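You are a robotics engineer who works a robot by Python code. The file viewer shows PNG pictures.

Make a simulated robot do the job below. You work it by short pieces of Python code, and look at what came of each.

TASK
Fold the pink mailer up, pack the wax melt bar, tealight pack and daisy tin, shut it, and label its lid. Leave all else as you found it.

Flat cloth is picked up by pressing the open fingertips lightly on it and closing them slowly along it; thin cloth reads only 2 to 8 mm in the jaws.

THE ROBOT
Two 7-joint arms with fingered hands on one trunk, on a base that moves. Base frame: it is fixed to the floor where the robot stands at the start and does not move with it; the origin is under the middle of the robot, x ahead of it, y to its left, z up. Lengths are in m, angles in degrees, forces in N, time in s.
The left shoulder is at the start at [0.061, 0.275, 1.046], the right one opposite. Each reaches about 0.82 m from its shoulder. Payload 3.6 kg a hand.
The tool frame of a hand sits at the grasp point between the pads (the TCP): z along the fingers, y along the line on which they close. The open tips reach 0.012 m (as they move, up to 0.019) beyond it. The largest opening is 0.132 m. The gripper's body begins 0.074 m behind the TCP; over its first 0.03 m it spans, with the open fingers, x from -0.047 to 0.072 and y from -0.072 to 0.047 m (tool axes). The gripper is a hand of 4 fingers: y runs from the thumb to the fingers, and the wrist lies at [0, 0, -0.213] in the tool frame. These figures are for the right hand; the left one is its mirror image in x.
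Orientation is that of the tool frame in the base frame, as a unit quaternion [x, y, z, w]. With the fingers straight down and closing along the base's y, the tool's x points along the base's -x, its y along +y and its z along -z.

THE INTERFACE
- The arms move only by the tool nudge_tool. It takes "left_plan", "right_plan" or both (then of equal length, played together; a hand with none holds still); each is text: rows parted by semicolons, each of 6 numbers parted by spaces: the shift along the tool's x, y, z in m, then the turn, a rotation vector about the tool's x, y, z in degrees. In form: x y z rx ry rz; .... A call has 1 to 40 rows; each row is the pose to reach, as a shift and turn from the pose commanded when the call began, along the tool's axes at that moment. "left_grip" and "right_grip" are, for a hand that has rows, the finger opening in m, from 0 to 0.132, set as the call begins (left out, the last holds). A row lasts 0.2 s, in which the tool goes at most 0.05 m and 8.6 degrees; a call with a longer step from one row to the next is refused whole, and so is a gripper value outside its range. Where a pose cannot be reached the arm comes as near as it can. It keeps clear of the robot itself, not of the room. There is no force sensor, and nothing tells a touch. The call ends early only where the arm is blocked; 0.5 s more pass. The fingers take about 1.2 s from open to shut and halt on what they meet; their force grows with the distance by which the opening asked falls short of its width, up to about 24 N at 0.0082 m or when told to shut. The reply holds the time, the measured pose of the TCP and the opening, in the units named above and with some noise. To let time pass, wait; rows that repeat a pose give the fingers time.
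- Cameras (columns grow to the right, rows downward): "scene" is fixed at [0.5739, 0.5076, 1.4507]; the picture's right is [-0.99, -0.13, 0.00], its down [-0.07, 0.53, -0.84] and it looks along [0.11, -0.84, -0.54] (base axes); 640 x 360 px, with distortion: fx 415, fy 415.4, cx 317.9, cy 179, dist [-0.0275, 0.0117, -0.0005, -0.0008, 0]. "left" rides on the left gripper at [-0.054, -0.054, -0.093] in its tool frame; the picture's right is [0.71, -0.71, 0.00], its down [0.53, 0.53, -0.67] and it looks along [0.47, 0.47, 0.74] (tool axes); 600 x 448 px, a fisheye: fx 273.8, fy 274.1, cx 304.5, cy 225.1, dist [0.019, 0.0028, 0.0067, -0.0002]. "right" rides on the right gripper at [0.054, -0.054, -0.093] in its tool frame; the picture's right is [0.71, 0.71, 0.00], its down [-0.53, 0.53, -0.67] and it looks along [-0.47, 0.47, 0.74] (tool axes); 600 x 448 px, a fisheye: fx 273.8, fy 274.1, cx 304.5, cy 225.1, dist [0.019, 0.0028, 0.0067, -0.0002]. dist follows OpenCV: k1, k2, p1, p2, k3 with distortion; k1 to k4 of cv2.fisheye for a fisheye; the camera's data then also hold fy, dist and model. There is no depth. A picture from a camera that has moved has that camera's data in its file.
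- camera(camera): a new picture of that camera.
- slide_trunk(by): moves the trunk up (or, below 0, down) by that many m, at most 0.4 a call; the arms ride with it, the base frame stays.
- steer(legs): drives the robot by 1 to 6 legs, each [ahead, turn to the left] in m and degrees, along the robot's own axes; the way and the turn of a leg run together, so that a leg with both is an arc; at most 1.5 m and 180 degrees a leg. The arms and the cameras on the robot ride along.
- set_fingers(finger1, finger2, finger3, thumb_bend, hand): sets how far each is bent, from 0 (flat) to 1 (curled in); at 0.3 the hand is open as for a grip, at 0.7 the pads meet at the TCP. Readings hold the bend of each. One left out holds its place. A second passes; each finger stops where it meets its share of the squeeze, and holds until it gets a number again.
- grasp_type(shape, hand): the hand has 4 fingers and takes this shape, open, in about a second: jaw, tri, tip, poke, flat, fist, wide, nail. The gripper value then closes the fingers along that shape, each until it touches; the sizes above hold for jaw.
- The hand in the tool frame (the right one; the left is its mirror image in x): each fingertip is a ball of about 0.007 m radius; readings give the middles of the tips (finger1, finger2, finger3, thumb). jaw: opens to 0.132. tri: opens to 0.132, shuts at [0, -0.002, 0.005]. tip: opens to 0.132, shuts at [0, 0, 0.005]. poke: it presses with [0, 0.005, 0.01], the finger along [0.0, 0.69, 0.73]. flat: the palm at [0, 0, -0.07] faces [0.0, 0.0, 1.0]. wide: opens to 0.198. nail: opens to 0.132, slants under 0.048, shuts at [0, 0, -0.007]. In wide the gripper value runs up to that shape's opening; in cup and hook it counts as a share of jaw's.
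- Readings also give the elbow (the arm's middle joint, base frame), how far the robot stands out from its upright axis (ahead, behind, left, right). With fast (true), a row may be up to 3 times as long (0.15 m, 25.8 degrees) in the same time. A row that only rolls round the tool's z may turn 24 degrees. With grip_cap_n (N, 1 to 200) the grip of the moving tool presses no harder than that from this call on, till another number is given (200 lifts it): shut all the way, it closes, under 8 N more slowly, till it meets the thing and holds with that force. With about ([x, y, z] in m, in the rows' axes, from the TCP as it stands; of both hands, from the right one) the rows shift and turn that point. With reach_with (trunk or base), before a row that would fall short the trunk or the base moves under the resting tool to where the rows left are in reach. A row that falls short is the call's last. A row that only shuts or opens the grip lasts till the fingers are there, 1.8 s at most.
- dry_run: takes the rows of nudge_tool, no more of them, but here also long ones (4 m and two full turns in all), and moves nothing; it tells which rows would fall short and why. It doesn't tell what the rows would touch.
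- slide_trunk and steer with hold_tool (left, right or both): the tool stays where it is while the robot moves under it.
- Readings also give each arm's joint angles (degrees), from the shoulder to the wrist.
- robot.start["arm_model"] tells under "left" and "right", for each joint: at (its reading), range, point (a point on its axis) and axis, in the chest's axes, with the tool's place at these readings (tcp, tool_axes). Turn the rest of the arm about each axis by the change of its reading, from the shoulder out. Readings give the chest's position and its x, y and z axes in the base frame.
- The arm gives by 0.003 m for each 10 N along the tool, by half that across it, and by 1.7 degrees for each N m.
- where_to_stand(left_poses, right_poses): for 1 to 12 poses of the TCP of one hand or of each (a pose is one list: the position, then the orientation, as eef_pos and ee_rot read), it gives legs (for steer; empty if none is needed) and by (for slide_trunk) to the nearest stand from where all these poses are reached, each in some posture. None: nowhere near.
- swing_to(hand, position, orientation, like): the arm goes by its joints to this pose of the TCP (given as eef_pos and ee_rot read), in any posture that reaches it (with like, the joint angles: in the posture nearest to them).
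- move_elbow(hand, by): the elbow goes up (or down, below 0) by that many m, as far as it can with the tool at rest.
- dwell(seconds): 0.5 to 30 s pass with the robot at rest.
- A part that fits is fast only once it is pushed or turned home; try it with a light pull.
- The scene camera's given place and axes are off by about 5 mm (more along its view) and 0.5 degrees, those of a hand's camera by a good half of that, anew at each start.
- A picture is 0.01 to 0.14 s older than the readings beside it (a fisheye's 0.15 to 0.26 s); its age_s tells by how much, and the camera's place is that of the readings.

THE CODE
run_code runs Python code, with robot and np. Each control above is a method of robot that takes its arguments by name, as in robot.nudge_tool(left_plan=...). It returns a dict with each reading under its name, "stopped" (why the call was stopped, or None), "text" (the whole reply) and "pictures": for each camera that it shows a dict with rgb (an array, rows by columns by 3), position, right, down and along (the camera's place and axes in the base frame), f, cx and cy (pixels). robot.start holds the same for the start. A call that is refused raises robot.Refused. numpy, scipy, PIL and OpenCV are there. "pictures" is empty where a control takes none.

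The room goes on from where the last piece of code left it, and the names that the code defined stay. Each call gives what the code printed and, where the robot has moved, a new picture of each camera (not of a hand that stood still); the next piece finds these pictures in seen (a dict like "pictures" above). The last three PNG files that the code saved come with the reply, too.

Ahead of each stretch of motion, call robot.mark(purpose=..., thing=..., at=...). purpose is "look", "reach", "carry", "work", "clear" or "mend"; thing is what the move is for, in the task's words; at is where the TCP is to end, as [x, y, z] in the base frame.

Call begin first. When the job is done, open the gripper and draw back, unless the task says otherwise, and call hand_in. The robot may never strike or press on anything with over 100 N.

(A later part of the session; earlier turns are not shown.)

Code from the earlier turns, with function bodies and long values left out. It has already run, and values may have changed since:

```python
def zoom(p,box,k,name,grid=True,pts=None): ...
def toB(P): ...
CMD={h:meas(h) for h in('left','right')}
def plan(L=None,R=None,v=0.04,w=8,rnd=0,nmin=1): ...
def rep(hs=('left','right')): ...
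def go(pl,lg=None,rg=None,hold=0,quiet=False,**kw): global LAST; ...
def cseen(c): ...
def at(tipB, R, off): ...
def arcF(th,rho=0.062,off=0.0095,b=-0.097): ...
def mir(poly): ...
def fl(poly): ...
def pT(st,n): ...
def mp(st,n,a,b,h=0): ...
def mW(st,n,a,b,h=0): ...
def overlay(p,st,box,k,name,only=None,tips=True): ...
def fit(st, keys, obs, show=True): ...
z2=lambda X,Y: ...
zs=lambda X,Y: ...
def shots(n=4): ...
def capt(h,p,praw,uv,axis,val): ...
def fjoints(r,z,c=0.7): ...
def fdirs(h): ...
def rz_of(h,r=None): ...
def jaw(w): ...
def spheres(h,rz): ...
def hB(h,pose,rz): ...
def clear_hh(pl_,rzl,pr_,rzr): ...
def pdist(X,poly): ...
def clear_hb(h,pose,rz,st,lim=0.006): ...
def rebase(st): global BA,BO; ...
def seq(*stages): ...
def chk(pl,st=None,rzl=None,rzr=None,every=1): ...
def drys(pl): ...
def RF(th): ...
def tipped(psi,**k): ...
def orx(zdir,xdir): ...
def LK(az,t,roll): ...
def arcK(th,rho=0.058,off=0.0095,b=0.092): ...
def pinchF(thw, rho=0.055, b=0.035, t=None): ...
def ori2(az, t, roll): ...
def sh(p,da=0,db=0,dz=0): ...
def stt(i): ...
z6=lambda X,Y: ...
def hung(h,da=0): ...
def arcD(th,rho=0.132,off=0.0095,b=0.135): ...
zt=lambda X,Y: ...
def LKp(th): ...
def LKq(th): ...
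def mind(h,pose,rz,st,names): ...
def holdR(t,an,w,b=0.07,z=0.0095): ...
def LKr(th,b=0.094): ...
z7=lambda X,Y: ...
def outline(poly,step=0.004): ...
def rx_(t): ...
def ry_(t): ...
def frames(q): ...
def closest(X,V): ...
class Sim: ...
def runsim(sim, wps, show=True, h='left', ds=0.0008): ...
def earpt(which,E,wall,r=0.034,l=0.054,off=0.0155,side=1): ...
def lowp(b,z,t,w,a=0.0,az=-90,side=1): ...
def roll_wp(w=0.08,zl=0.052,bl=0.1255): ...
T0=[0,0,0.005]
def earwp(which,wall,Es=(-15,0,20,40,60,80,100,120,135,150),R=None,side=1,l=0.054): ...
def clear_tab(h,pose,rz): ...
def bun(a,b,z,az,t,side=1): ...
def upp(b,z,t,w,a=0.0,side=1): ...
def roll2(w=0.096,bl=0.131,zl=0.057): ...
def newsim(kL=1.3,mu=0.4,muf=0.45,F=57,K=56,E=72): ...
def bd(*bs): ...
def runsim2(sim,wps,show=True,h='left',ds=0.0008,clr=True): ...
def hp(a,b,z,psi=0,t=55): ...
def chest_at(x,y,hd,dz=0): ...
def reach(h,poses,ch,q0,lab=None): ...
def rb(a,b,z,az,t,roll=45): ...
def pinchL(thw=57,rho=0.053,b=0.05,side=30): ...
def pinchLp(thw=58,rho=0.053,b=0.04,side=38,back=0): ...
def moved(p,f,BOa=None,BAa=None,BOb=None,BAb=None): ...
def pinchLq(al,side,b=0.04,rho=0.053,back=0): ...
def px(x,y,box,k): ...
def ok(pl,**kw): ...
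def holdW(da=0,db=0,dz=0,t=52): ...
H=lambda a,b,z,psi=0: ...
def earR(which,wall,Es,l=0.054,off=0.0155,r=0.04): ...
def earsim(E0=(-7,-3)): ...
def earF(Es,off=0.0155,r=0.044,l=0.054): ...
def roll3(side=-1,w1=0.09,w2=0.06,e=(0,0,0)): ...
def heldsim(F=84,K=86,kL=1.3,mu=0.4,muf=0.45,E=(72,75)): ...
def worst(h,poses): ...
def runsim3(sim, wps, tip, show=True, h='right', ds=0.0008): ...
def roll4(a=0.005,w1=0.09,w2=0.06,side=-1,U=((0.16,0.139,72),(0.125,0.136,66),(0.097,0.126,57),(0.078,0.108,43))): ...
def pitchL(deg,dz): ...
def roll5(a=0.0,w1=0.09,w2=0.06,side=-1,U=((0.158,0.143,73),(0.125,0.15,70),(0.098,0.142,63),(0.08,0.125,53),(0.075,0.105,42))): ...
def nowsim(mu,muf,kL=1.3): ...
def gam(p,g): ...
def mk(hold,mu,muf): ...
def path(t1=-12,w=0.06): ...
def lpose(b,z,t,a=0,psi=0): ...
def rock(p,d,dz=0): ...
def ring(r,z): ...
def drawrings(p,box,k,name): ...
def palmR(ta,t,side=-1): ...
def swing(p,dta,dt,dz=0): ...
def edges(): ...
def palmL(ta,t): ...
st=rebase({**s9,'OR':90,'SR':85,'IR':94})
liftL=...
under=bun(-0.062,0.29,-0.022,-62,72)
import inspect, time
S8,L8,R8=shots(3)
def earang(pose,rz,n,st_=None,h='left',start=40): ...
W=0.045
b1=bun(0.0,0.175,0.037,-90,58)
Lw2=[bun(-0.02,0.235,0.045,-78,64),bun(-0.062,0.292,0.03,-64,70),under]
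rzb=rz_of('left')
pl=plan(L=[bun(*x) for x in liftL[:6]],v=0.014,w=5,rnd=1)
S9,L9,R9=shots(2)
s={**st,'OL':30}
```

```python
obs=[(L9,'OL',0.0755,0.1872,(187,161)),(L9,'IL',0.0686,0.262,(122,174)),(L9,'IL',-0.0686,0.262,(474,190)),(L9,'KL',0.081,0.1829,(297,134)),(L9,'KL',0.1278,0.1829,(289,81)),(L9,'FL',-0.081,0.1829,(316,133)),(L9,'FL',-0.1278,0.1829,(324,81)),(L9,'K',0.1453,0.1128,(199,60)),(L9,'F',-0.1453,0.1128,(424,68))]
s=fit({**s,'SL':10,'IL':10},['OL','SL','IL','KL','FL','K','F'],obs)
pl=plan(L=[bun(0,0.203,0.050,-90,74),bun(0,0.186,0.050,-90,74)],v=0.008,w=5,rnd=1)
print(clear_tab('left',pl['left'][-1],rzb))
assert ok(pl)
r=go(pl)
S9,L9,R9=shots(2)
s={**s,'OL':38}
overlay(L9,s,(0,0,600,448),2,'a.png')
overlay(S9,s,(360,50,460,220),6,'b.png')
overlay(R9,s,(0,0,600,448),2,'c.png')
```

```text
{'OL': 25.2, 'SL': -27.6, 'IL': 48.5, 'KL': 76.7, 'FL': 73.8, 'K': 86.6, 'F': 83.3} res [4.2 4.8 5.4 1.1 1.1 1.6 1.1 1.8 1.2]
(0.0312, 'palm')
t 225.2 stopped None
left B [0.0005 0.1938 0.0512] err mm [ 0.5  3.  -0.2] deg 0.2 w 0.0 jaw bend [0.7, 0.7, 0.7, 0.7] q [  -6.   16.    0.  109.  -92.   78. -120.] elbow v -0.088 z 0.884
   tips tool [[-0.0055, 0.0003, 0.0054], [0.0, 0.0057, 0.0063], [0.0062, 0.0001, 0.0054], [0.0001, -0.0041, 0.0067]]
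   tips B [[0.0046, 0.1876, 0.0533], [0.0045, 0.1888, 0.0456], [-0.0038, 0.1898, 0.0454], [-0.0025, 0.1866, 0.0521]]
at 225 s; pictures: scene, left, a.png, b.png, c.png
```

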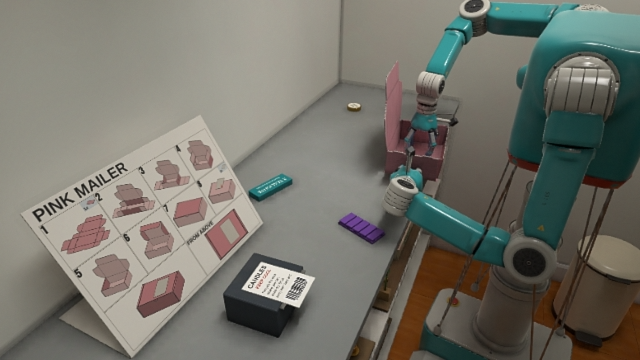

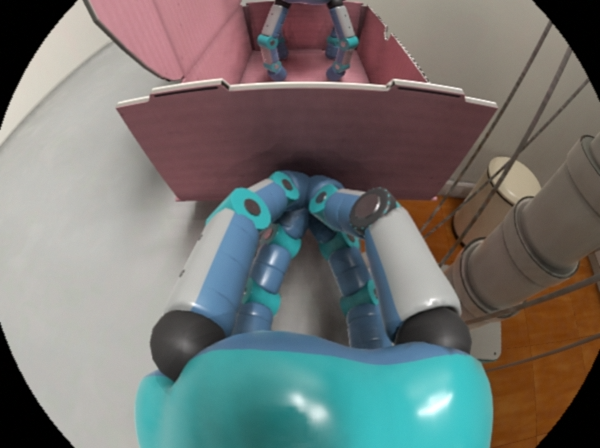

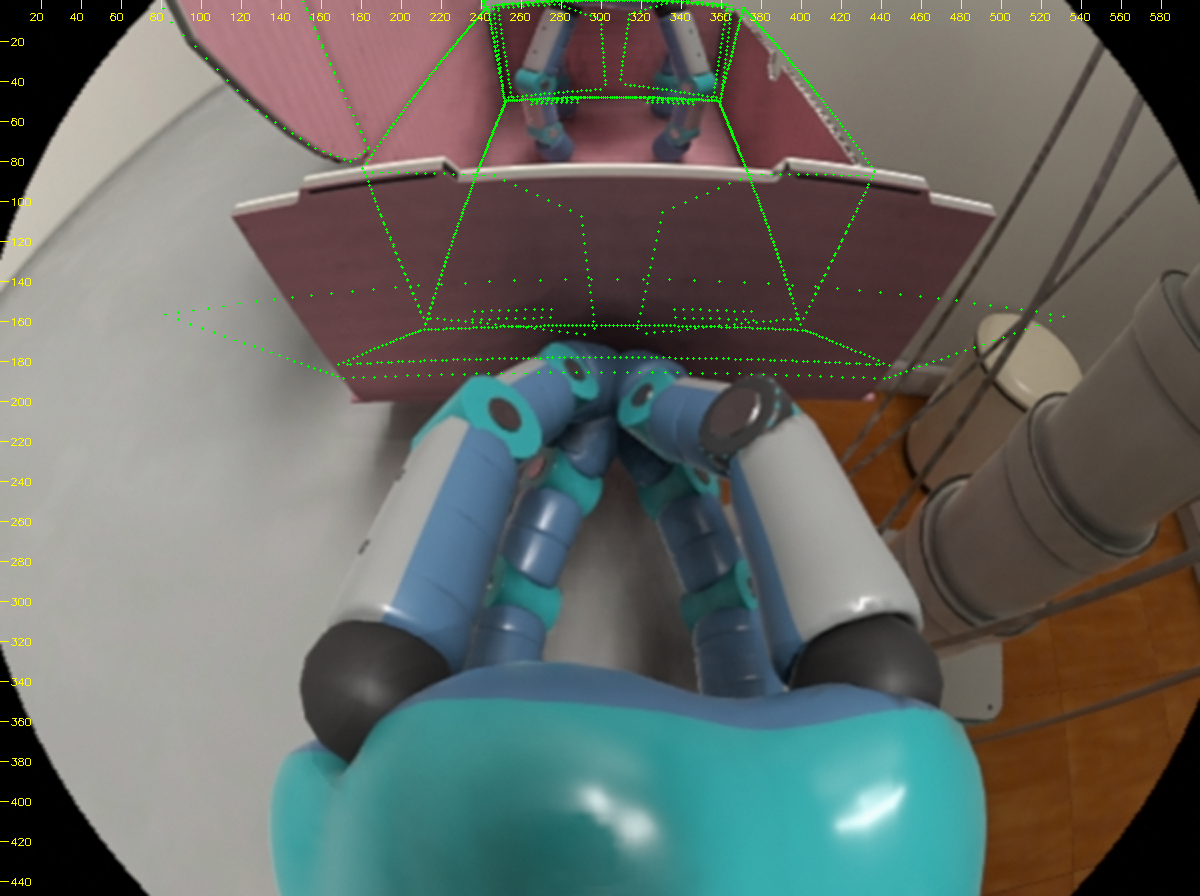

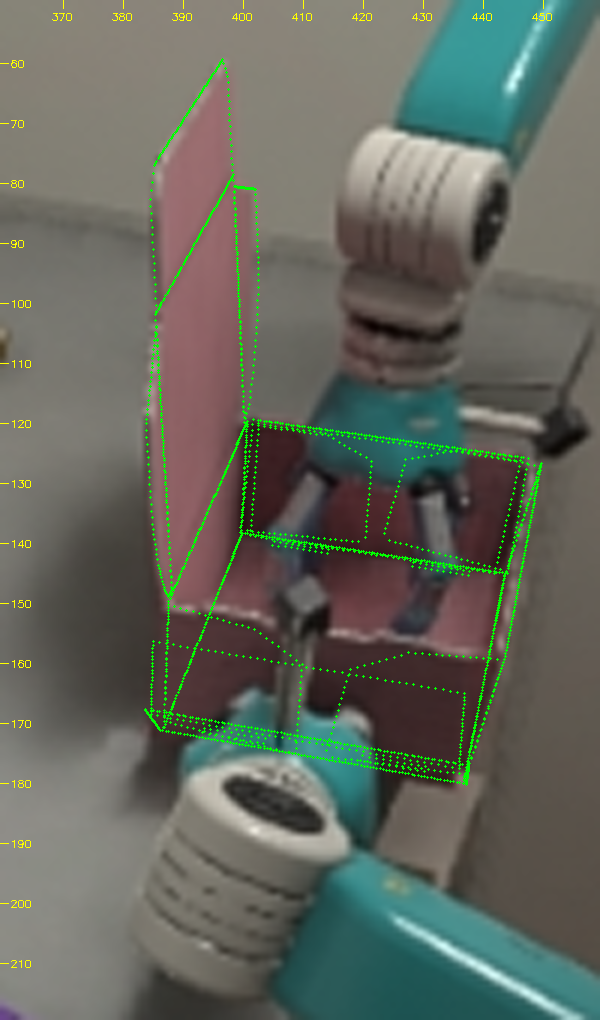

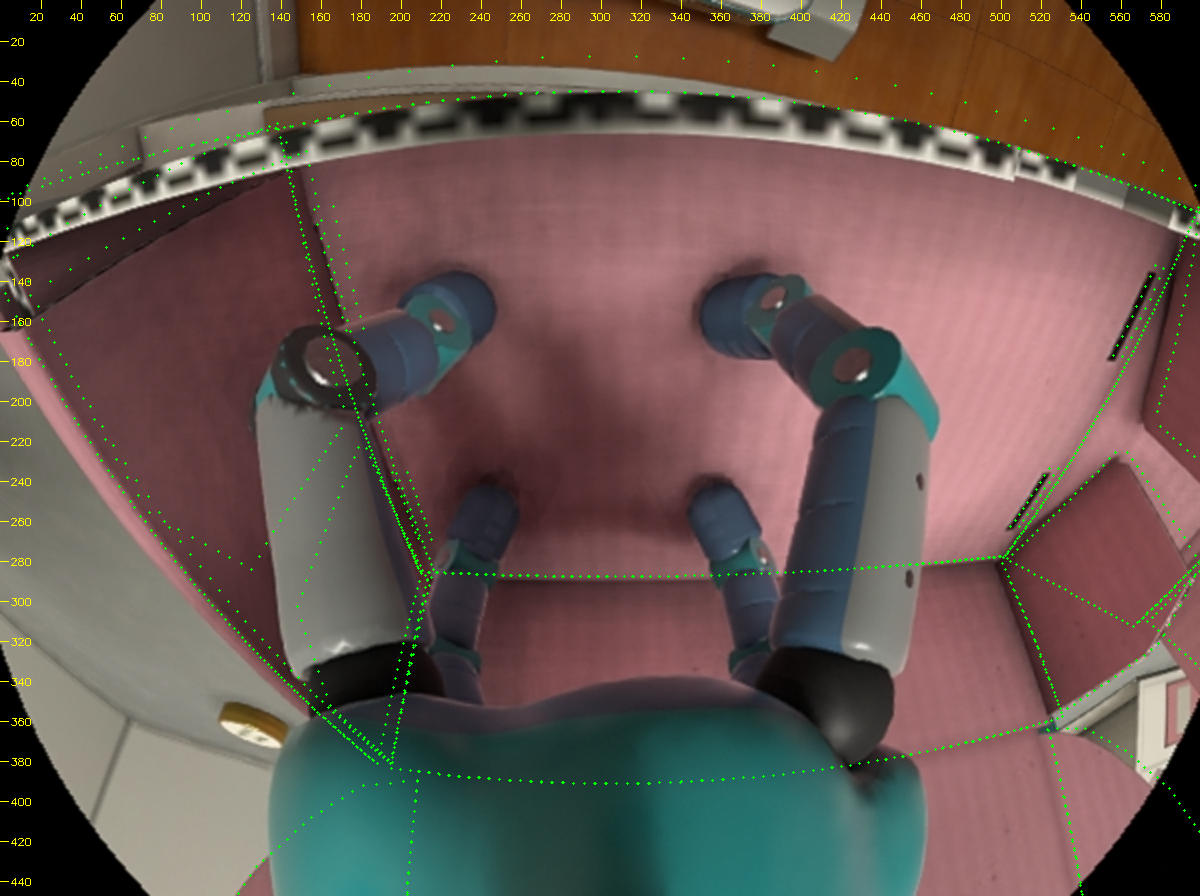

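```python
obs=[(L9,'OL',0.0755,0.1872,(176,200)),(L9,'OL',-0.0755,0.1872,(437,198)),(L9,'IL',0.0686,0.262,(117,105)),(L9,'IL',-0.0686,0.262,(497,105)),
 (R9,'KL',0.0775,0.179,(557,229)),(R9,'KL',0.1407,0.158,(573,326)),(R9,'FL',-0.0775,0.179,(571,209)),(R9,'K',0.1453,0.1128,(525,357)),
 (R9,'base',0.0742,0.1128,(498,280)),(R9,'base',-0.055,0.1099,(576,136)),(R9,'base',-0.024,0.1099,(556,179)),(R9,'base',0.024,0.1099,(523,236)),(R9,'base',0.055,0.1099,(505,264)),
 (R9,'base',(0.0742,0.1),(0.0742,-0.1),(300,290)),(L9,'F',(-0.1453,0.1),(-0.1453,-0.1),(415,66)),(L9,'F',(-0.1453,0.1),(-0.1453,-0.1),(372,15))]
s=fit({**s,'OL':30,'SL':25,'IL':25},['OL','SL','IL','KL','FL','K','F','a','b','yaw'],obs)
rep(('right',))
print(toB(R9['position']),toB(R8['position']))
overlay(R9,s,(0,0,600,448),2,'c.png')
zoom(R9,(500,120,600,370),4,'a.png')
zoom(L9,(220,0,400,100),6,'b.png')
```

```text
{'OL': 27.6, 'SL': 1.2, 'IL': 56.2, 'KL': 76.2, 'FL': 76.1, 'K': 84.7, 'F': 85.4, 'a': 0.0032, 'b': -0.0031, 'yaw': 1.0} res [3.3 1.2 2.1 2.  1.3 1.8 4.1 3.5 1.5 2.2 1.3 1.  0.1 1.1 2.8 3.2]
t 225.2 stopped None
right B [-0.0008 -0.0507  0.0145] err mm [-0.8  3.3  6.5] deg 0.6 w 0.0697 jaw bend [0.51, 0.49, 0.48, 0.49] q [  88.   28. -106.   97.  -95.   57. -150.] elbow v -0.815 z 1.189
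   tips tool [[0.0381, 0.0001, 0.0049], [0.0003, 0.0421, 0.0055], [-0.0441, 0.0005, 0.0049], [0.0, -0.0406, 0.0055]]
   tips B [[-0.0276, -0.0237, 0.0093], [0.0288, -0.0208, 0.0092], [0.0308, -0.0816, 0.01], [-0.0295, -0.0795, 0.0088]]
[-0.0832898  -0.0473993   0.11176959] [-0.08263265 -0.05032766  0.1108016 ]
at 225 s; pictures: c.png, a.png, b.png
```

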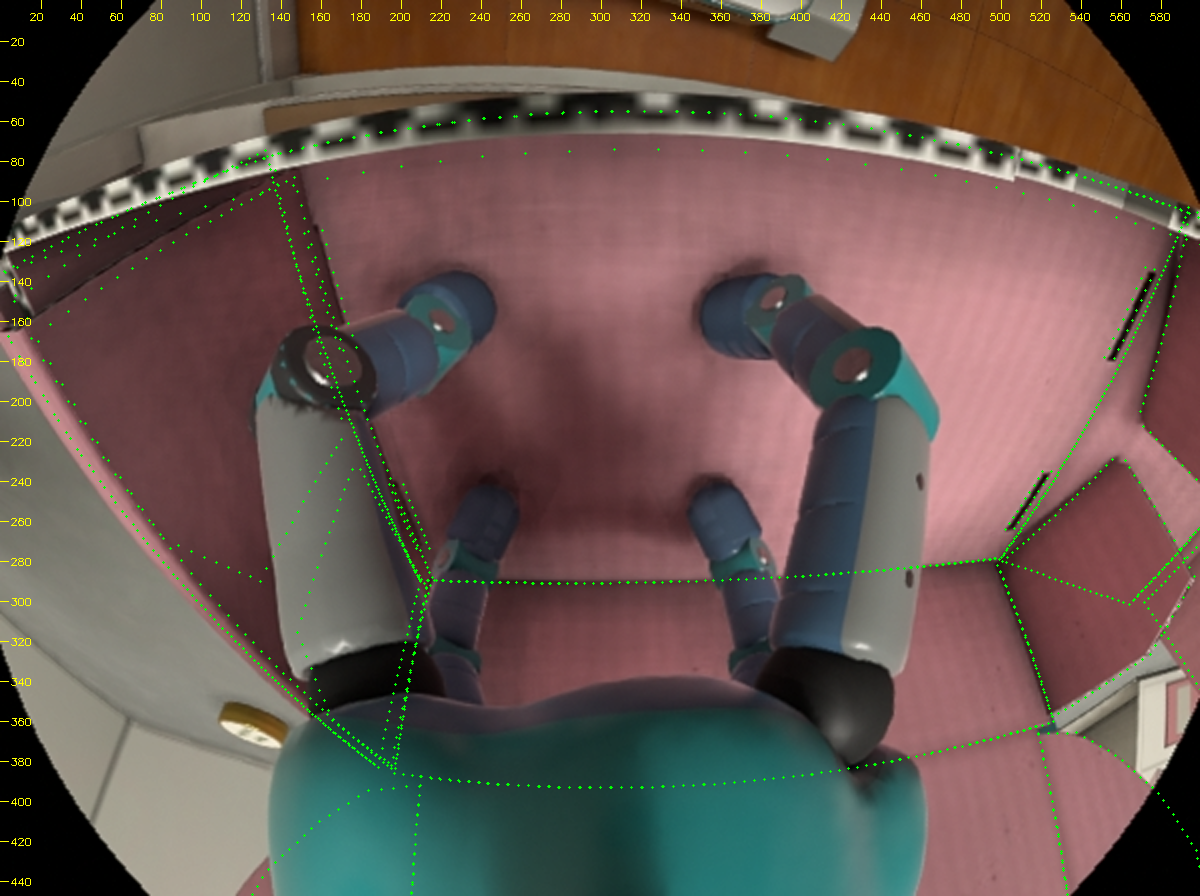

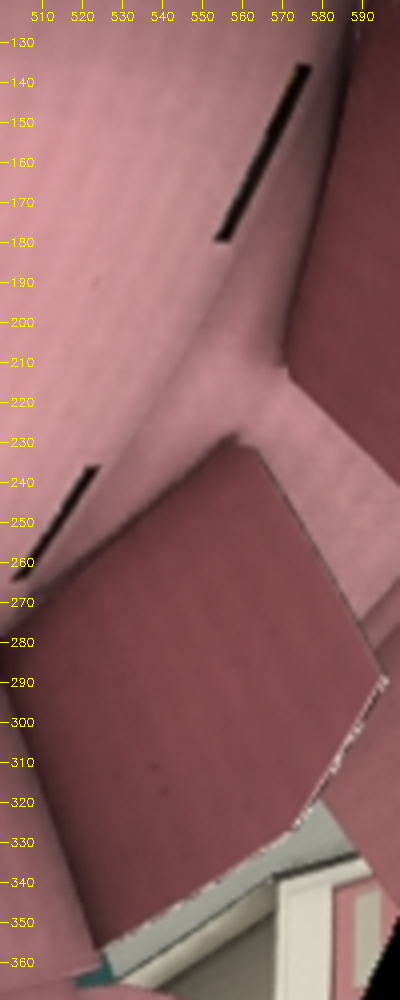

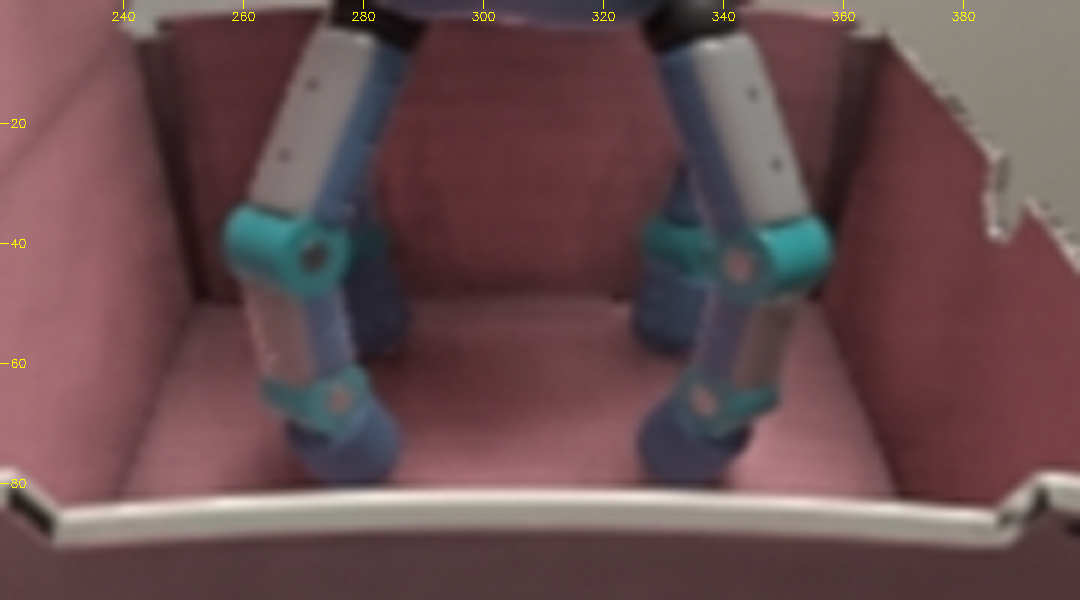

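```python
pl=plan(L=[bun(0,0.182,0.059,-90,74),bun(0,0.172,0.069,-90,75)],v=0.006,w=5,rnd=1)
assert ok(pl)
r=go(pl); rep(('right',))
S9,L9,R9=shots(2)
s2={**s,'OL':43,'KL':82,'FL':82}
overlay(L9,s2,(0,0,600,448),2,'a.png')
overlay(S9,s2,(360,50,460,220),6,'b.png')
overlay(R9,s2,(0,0,600,448),2,'c.png')
```

```text
t 226.5 stopped None
left B [0.0006 0.1779 0.07  ] err mm [ 0.6  1.1 -0.3] deg 0.2 w 0.0 jaw bend [0.7, 0.7, 0.7, 0.7] q [  -5.   15.   -0.  111.  -94.   78. -116.] elbow v -0.100 z 0.885
   tips tool [[-0.0055, 0.0003, 0.0054], [0.0, 0.0057, 0.0063], [0.0062, 0.0001, 0.0054], [0.0001, -0.0041, 0.0067]]
   tips B [[0.0047, 0.1718, 0.0721], [0.0046, 0.1729, 0.0645], [-0.0038, 0.1739, 0.0643], [-0.0024, 0.1707, 0.071]]
t 226.5 stopped None
right B [-0.0003 -0.0506  0.015 ] err mm [-0.3  3.4  7. ] deg 0.5 w 0.0696 jaw bend [0.5, 0.49, 0.49, 0.49] q [  88.   28. -106.   97.  -95.   57. -151.] elbow v -0.815 z 1.189
   tips tool [[0.0399, -0.0003, 0.0045], [0.0003, 0.0421, 0.0055], [-0.0415, -0.0002, 0.0046], [0.0, -0.0406, 0.0055]]
   tips B [[-0.0287, -0.0226, 0.0103], [0.0293, -0.0206, 0.0097], [0.0289, -0.0801, 0.0107], [-0.029, -0.0793, 0.0093]]
at 227 s; pictures: scene, left, a.png, b.png, c.png
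```

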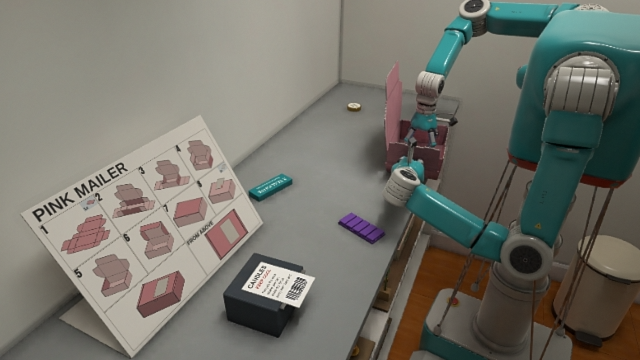

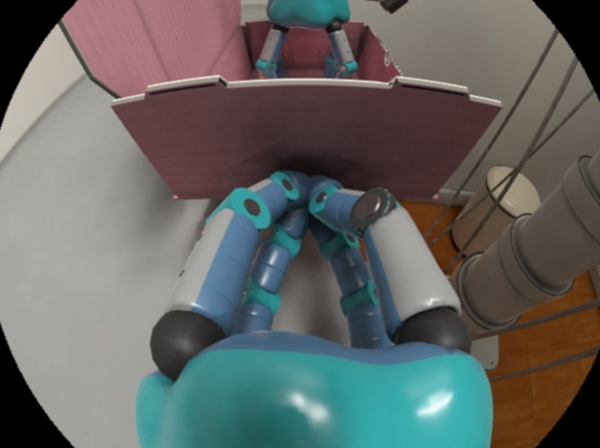

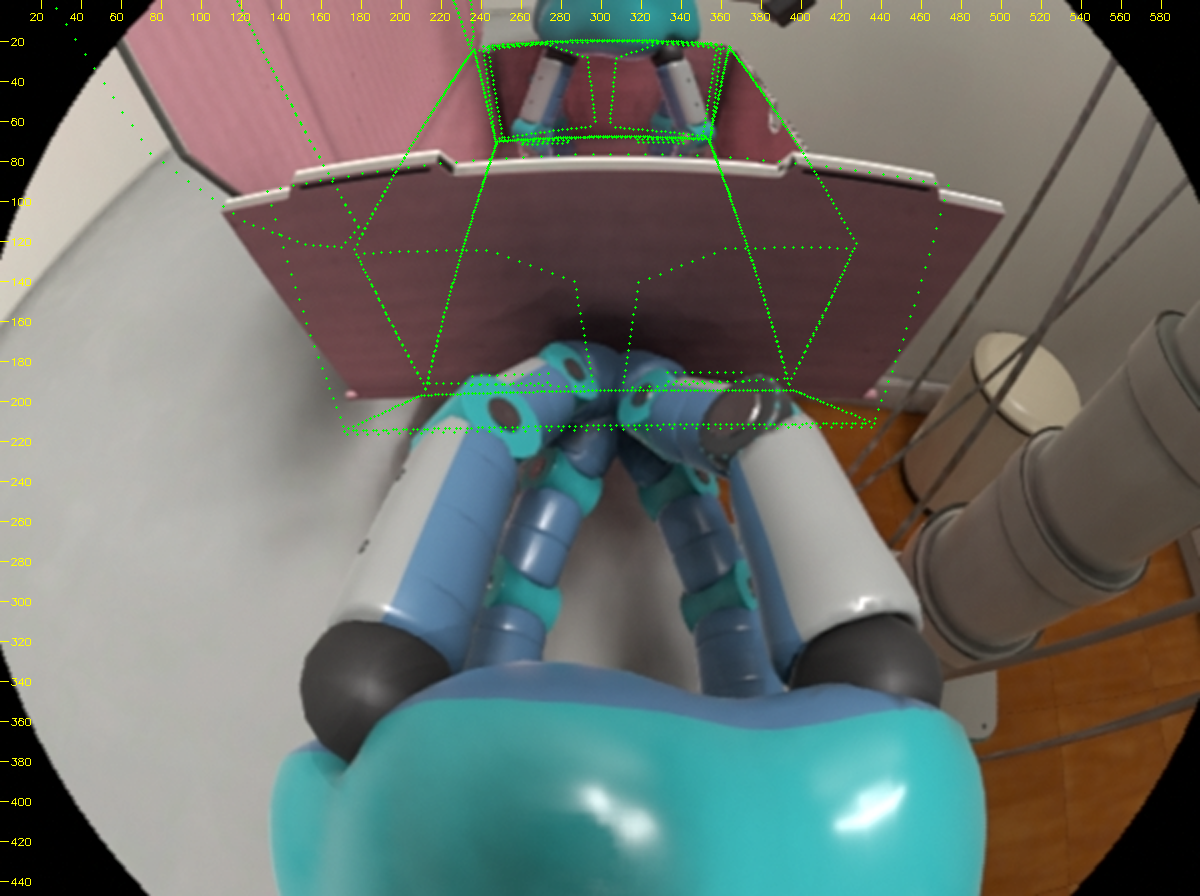

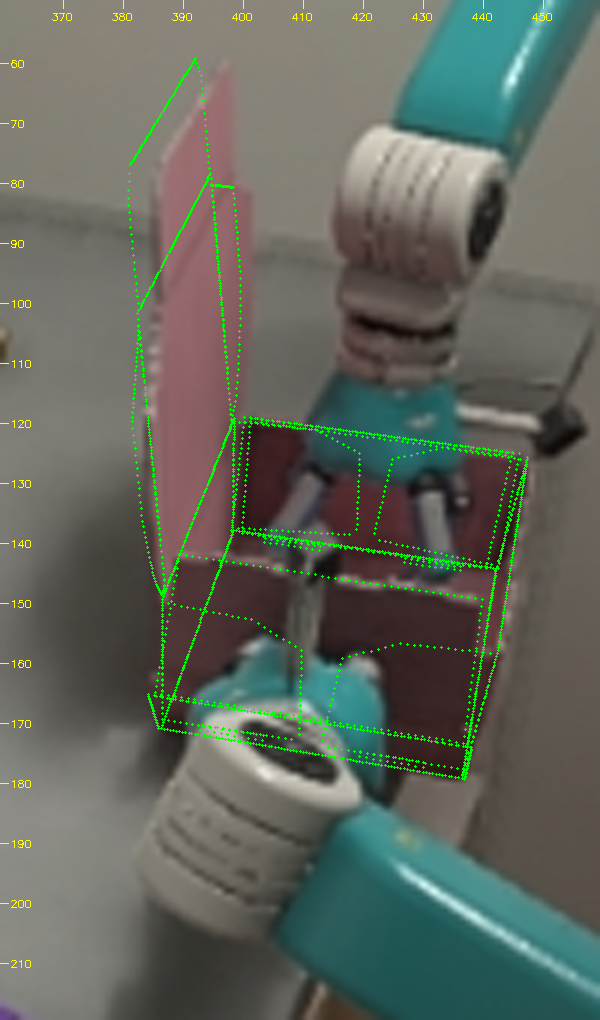

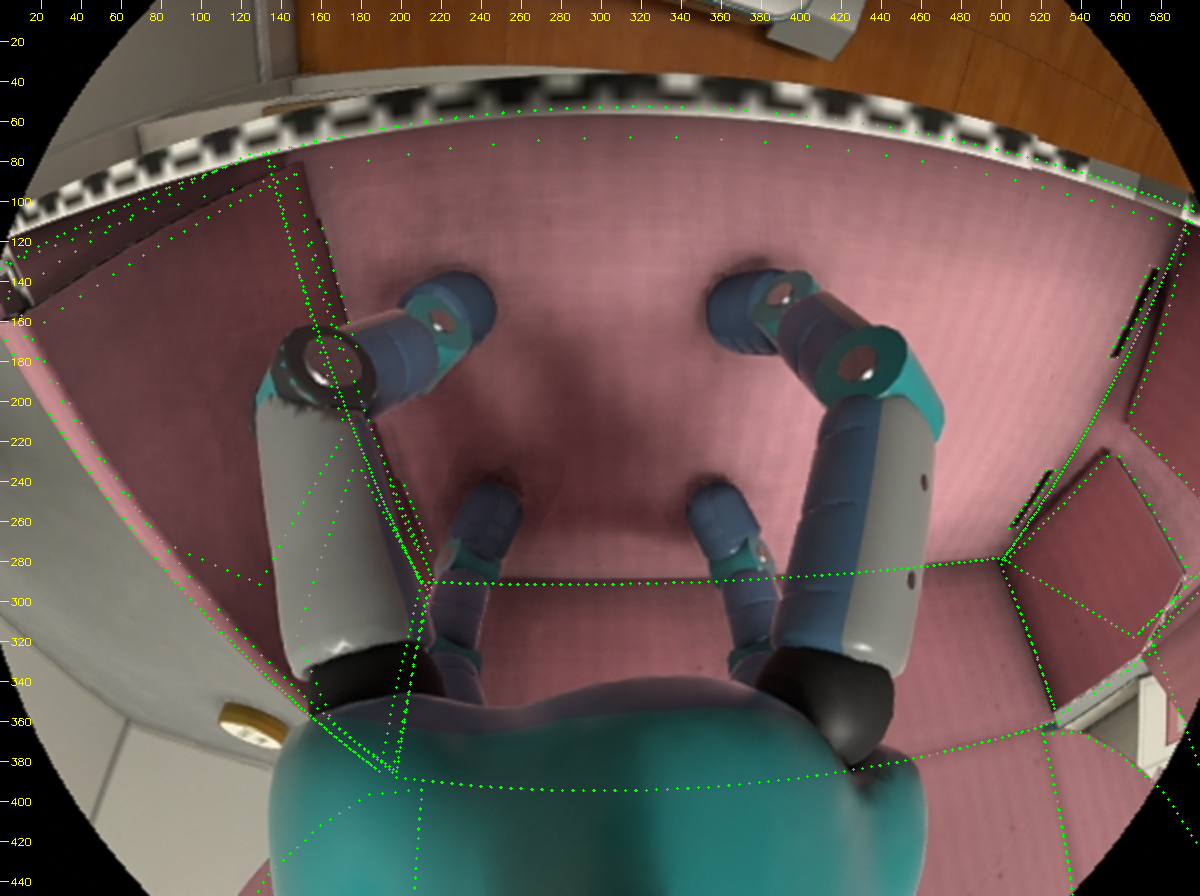

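```python
st.update(K=86.5,F=85,KL=86,FL=86)
o1=bun(0,0.158,0.083,-90,75)
pl=seq(dict(L=[o1],nmin=4),dict(L=[lowp(0.150,0.056,73,0.09),lowp(0.139,0.059,68,0.09),lowp(0.131,0.057,58,0.09)],v=0.01,w=4,rnd=1))
for i,p in enumerate(pl['left']): print(i,toB(p[0]).round(3),[x for x in clear_hb('left',p,jaw(0.09),st) if x[:2] not in('OL','SL','IL')],clear_hh(p,jaw(0.09),CMD['right'],rz_of('right')))
assert ok(pl)
r=go(pl,lg=0.09); rep(('right',))
S9,L9,R9=shots(2)
s2={**st,'OL':84,'SL':25,'IL':30,'KL':90,'FL':90}
overlay(L9,s2,(0,0,600,448),2,'a.png')
overlay(S9,s2,(360,50,460,220),6,'b.png')
overlay(R9,s2,(0,0,600,448),2,'c.png')
```

```text
0 [0.    0.173 0.074] [] (0.1609, 'thd', 'palm')
1 [0.    0.17  0.077] [] (0.1574, 'thd', 'palm')
2 [-0.     0.166  0.081] [] (0.1539, 'thd', 'palm')
3 [-0.     0.163  0.084] [] (0.1504, 'thd', 'palm')
4 [0.    0.154 0.088] [] (0.1409, 'thd', 'palm')
5 [-0.     0.144  0.092] [] (0.1313, 'thd', 'palm')
6 [-0.     0.135  0.094] [] (0.1205, 'thd', 'palm')
7 [-0.     0.128  0.094] [] (0.1109, 'thd', 'palm')
8 [-0.     0.121  0.092] [] (0.1026, 'thd', 'palm')
9 [-0.     0.116  0.091] ['FL-f3d 6', 'KL-f2d 6'] (0.0951, 'thd', 'palm')
t 229.0 stopped None
left B [0.0016 0.1166 0.0914] err mm [1.6 0.8 0.6] deg 0.3 w 0.0908 jaw bend [0.42, 0.43, 0.43, 0.42] q [   5.   15.  -12.  121. -117.   82.  -91.] elbow v -0.113 z 0.887
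   tips tool [[-0.0522, 0.0006, 0.0045], [-0.0003, 0.0515, 0.0053], [0.0521, 0.0002, 0.0047], [-0.0003, -0.0515, 0.0048]]
   tips B [[0.039, 0.0933, 0.1198], [0.0381, 0.1312, 0.0577], [-0.0352, 0.1323, 0.0577], [-0.0345, 0.0932, 0.1201]]
t 229.0 stopped None
right B [-0.     -0.0524  0.016 ] err mm [-0.   1.6  8. ] deg 0.3 w 0.0697 jaw bend [0.49, 0.49, 0.49, 0.49] q [  88.   28. -106.   97.  -94.   57. -151.] elbow v -0.820 z 1.190
   tips tool [[0.0416, -0.0001, 0.0046], [0.0003, 0.0421, 0.0055], [-0.0409, -0.0002, 0.0051], [0.0, -0.0406, 0.0055]]
   tips B [[-0.0295, -0.0231, 0.0113], [0.0296, -0.0224, 0.0107], [0.0288, -0.0815, 0.011], [-0.0287, -0.0811, 0.0103]]
at 229 s; pictures: scene, left, a.png, b.png, c.png
```

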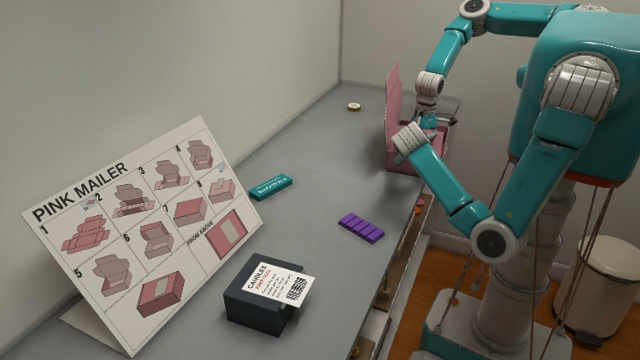

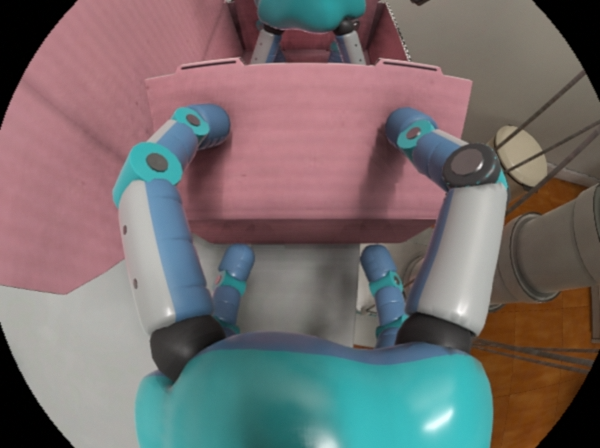

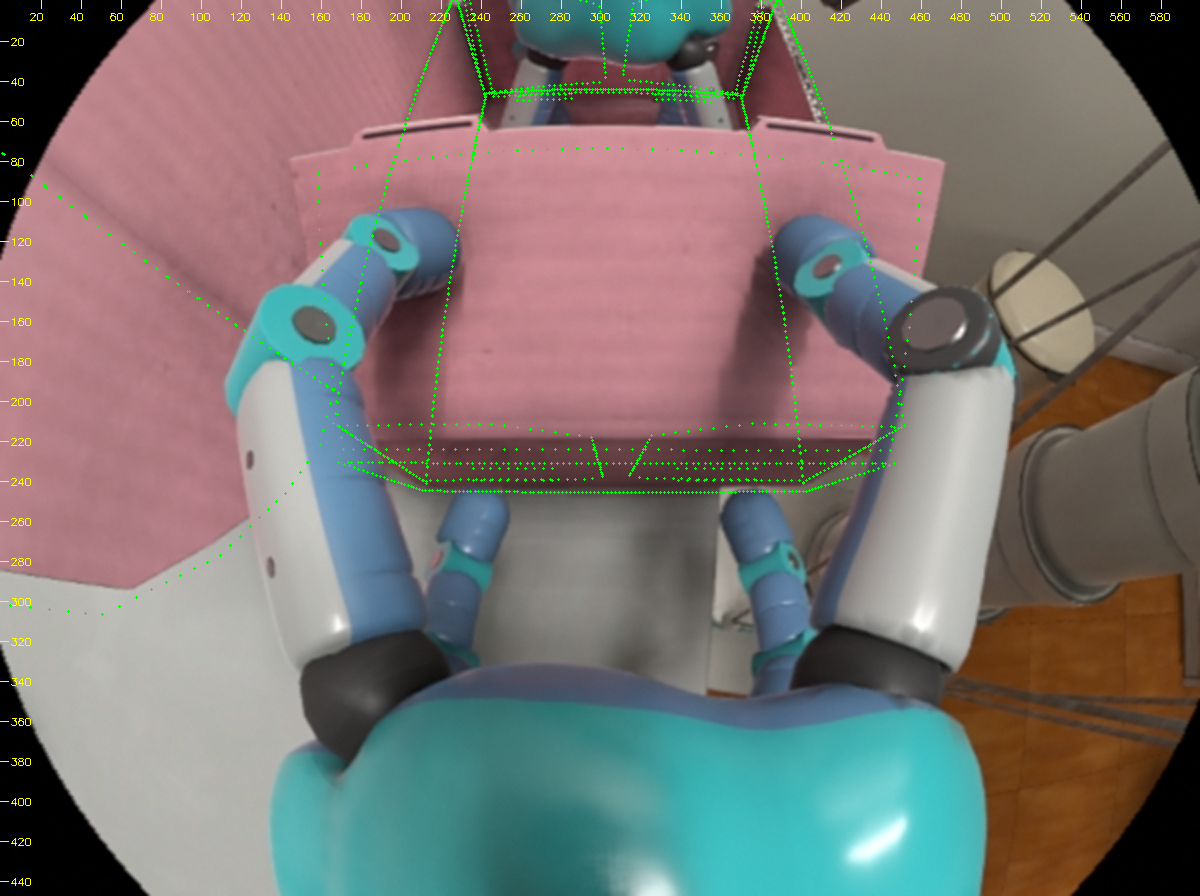

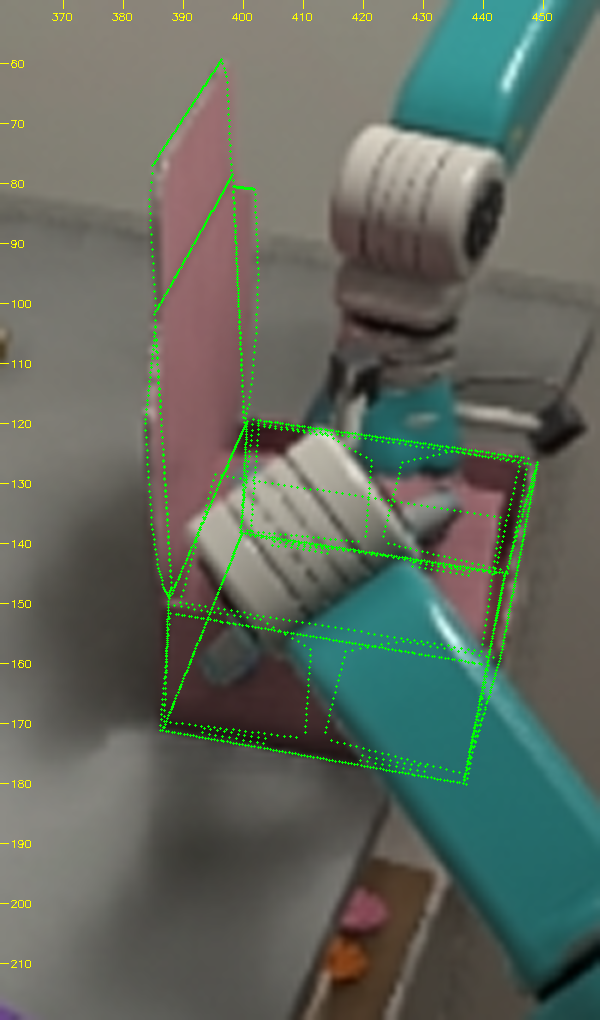

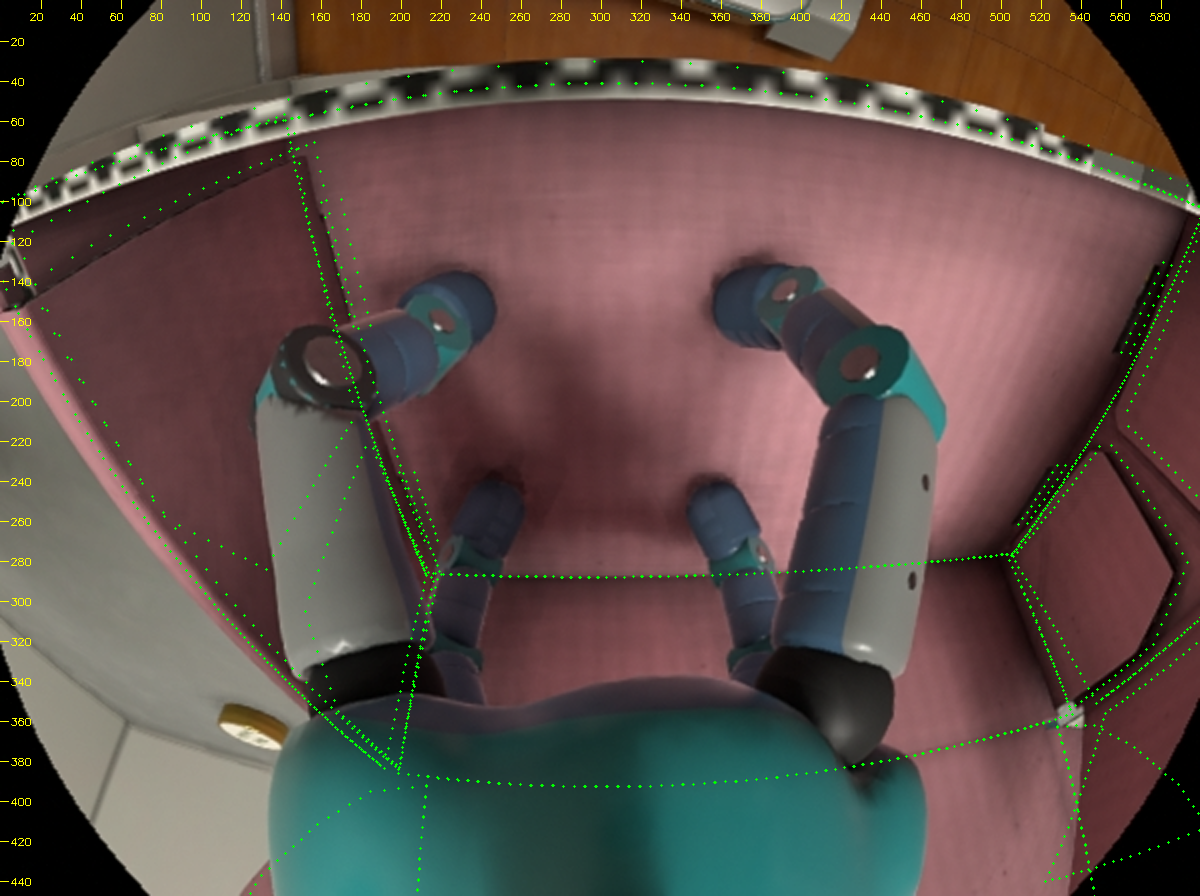

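```python
zoom(R9,(490,100,600,448),3,'a.png')
obs=[(L9,'IL',0.0686,0.262,(145,78)),(L9,'IL',-0.0686,0.262,(472,80)),(L9,'base',(0.07,0.1175),(-0.07,0.1175),(240,243)),(L9,'base',(0.07,0.1175),(-0.07,0.1175),(375,243)),
 (L9,'OL',(0.07,0.1872),(-0.07,0.1872),(220,219)),(L9,'OL',(0.07,0.1872),(-0.07,0.1872),(400,219)),
 (R9,'KL',0.0775,0.179,(548,223)),(R9,'KL',0.1407,0.158,(571,325)),(R9,'KL',0.1278,0.1829,(586,286)),(R9,'FL',-0.0775,0.179,(557,206)),(R9,'K',0.1435,0.1128,(528,353)),
 (R9,'base',0.0742,0.1128,(501,278)),(R9,'base',-0.055,0.1099,(578,133)),(R9,'base',-0.024,0.1099,(557,176)),
 (R9,'base',(0.0742,0.1),(0.0742,-0.1),(300,288)),(R9,'F',(-0.1453,0.1),(-0.1453,-0.1),(300,39)),(R9,'F',(-0.1453,0.1),(-0.1453,-0.1),(500,66)),(R9,'F',(-0.1453,0.1),(-0.1453,-0.1),(100,72)),(L9,'F',(-0.1453,0.1),(-0.1453,-0.1),(409,58))]
s=fit(s2,['OL','SL','IL','KL','FL','K','F','a','b','yaw'],obs)
overlay(L9,s,(0,0,600,448),2,'b.png')
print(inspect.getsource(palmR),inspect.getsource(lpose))
```

```text
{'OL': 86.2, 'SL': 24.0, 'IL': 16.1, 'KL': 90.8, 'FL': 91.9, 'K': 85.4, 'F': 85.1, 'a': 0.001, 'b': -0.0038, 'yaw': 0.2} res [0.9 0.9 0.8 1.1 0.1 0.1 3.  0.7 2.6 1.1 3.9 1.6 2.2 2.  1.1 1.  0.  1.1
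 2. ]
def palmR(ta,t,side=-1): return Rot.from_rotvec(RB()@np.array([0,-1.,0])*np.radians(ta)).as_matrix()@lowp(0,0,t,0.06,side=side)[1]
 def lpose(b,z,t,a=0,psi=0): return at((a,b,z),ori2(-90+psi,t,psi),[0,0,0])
at 229 s; pictures: a.png, b.png
```

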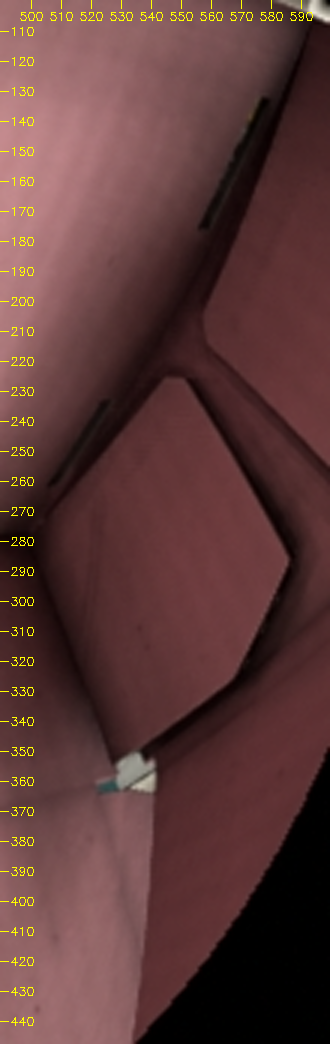

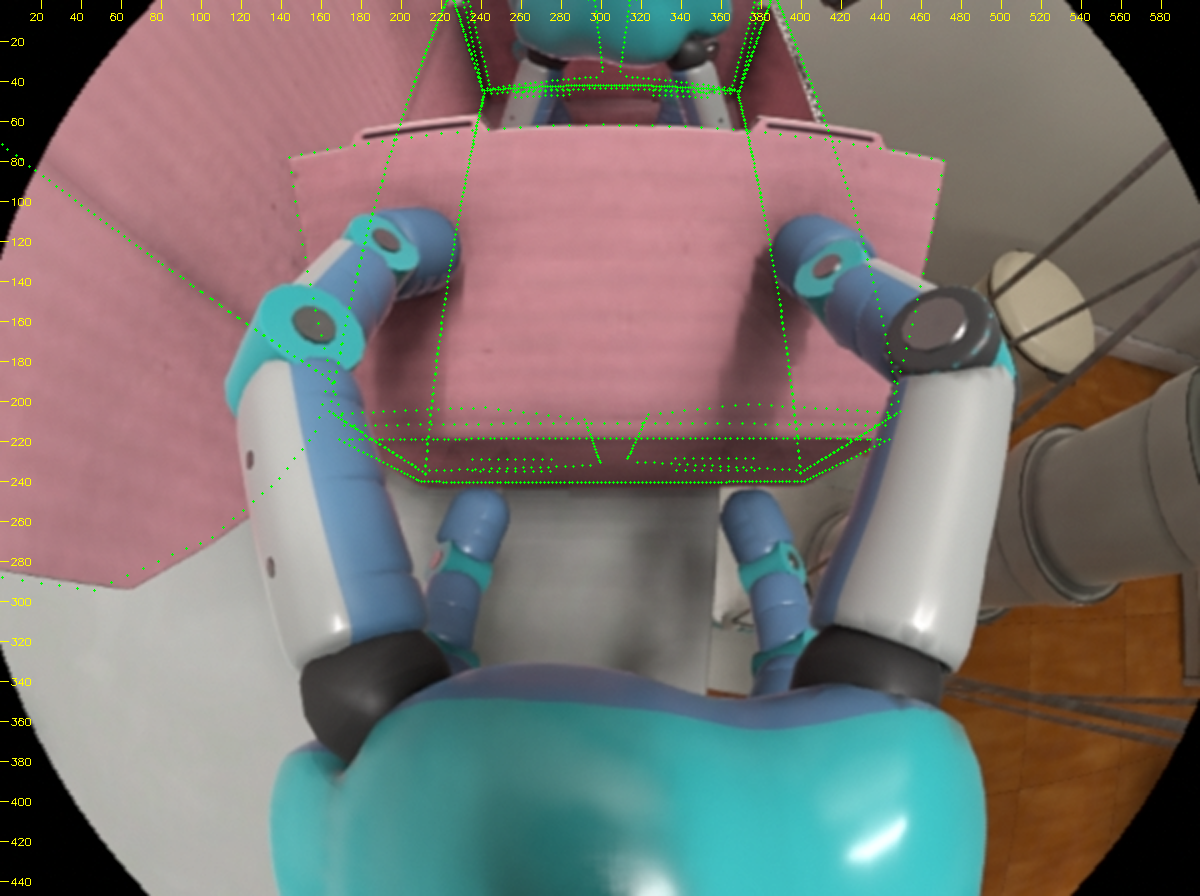

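```python
st=rebase({**s,'a':0.001,'b':-0.0035,'yaw':0.2})
pl=plan(L=[lowp(0.128,0.056,52,0.09),lowp(0.1265,0.056,44,0.09)],v=0.008,w=4,rnd=1)
assert ok(pl)
robot.mark(purpose='work',thing='pink mailer: roll the left inner wall over the ears',at=[float(x) for x in lowp(0.127,0.048,0,0.06)[0]])
r=go(pl,quiet=True)
pl=plan(L=[lowp(0.1255,0.061,28,0.06)],v=0.008,w=4,rnd=1)
for i,p in enumerate(pl['left']): print(i,toB(p[0]).round(3),[x for x in clear_hb('left',p,jaw(0.07),st) if x[:2] not in('OL','SL','IL')],clear_hh(p,jaw(0.06),CMD['right'],rz_of('right')))
assert ok(pl)
r=go(pl,lg=0.06); rep(('right',))
S9,L9,R9=shots(2)
s2={**st,'OL':88.5,'SL':55,'IL':45}
overlay(L9,s2,(0,0,600,448),2,'a.png')
overlay(S9,s2,(360,50,460,220),6,'b.png')
overlay(R9,s2,(0,0,600,448),2,'c.png')
```

```text
0 [-0.     0.104  0.083] ['FL-f3d 3', 'KL-f2d 2'] (0.0782, 'thd', 'palm')
1 [-0.     0.104  0.081] ['FL-f3d 5', 'KL-f2d 4'] (0.0714, 'cam', 'wrist')
2 [-0.     0.104  0.08 ] ['KL-f2d 5'] (0.063, 'cam', 'wrist')
3 [-0.     0.105  0.078] [] (0.0548, 'cam', 'wrist')
t 231.7 stopped None
left B [0.0018 0.1062 0.0775] err mm [ 1.8  1.5 -0.2] deg 0.2 w 0.0593 jaw bend [0.5, 0.55, 0.54, 0.52] q [  23.   18.  -28.  120. -134.  101.  -66.] elbow v -0.130 z 0.917
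   tips tool [[-0.0393, 0.0002, 0.0045], [0.0008, 0.0322, 0.0043], [0.0329, 0.0002, 0.0042], [-0.0002, -0.0341, 0.0043]]
   tips B [[0.0298, 0.0798, 0.0866], [0.024, 0.1248, 0.0627], [-0.0214, 0.1248, 0.0628], [-0.0221, 0.0828, 0.0852]]
t 231.7 stopped None
right B [-0.0007 -0.048   0.0145] err mm [0.5 2.5 6.5] deg 0.4 w 0.0709 jaw bend [0.48, 0.49, 0.48, 0.49] q [  88.   28. -106.   97.  -94.   57. -151.] elbow v -0.817 z 1.188
   tips tool [[0.0445, 0.0, 0.0059], [0.0003, 0.0421, 0.0055], [-0.0446, 0.0001, 0.0054], [0.0, -0.0406, 0.0055]]
   tips B [[-0.0321, -0.0164, 0.0087], [0.0289, -0.018, 0.0092], [0.0309, -0.0795, 0.009], [-0.0294, -0.0766, 0.0088]]
at 232 s; pictures: scene, left, a.png, b.png, c.png
```

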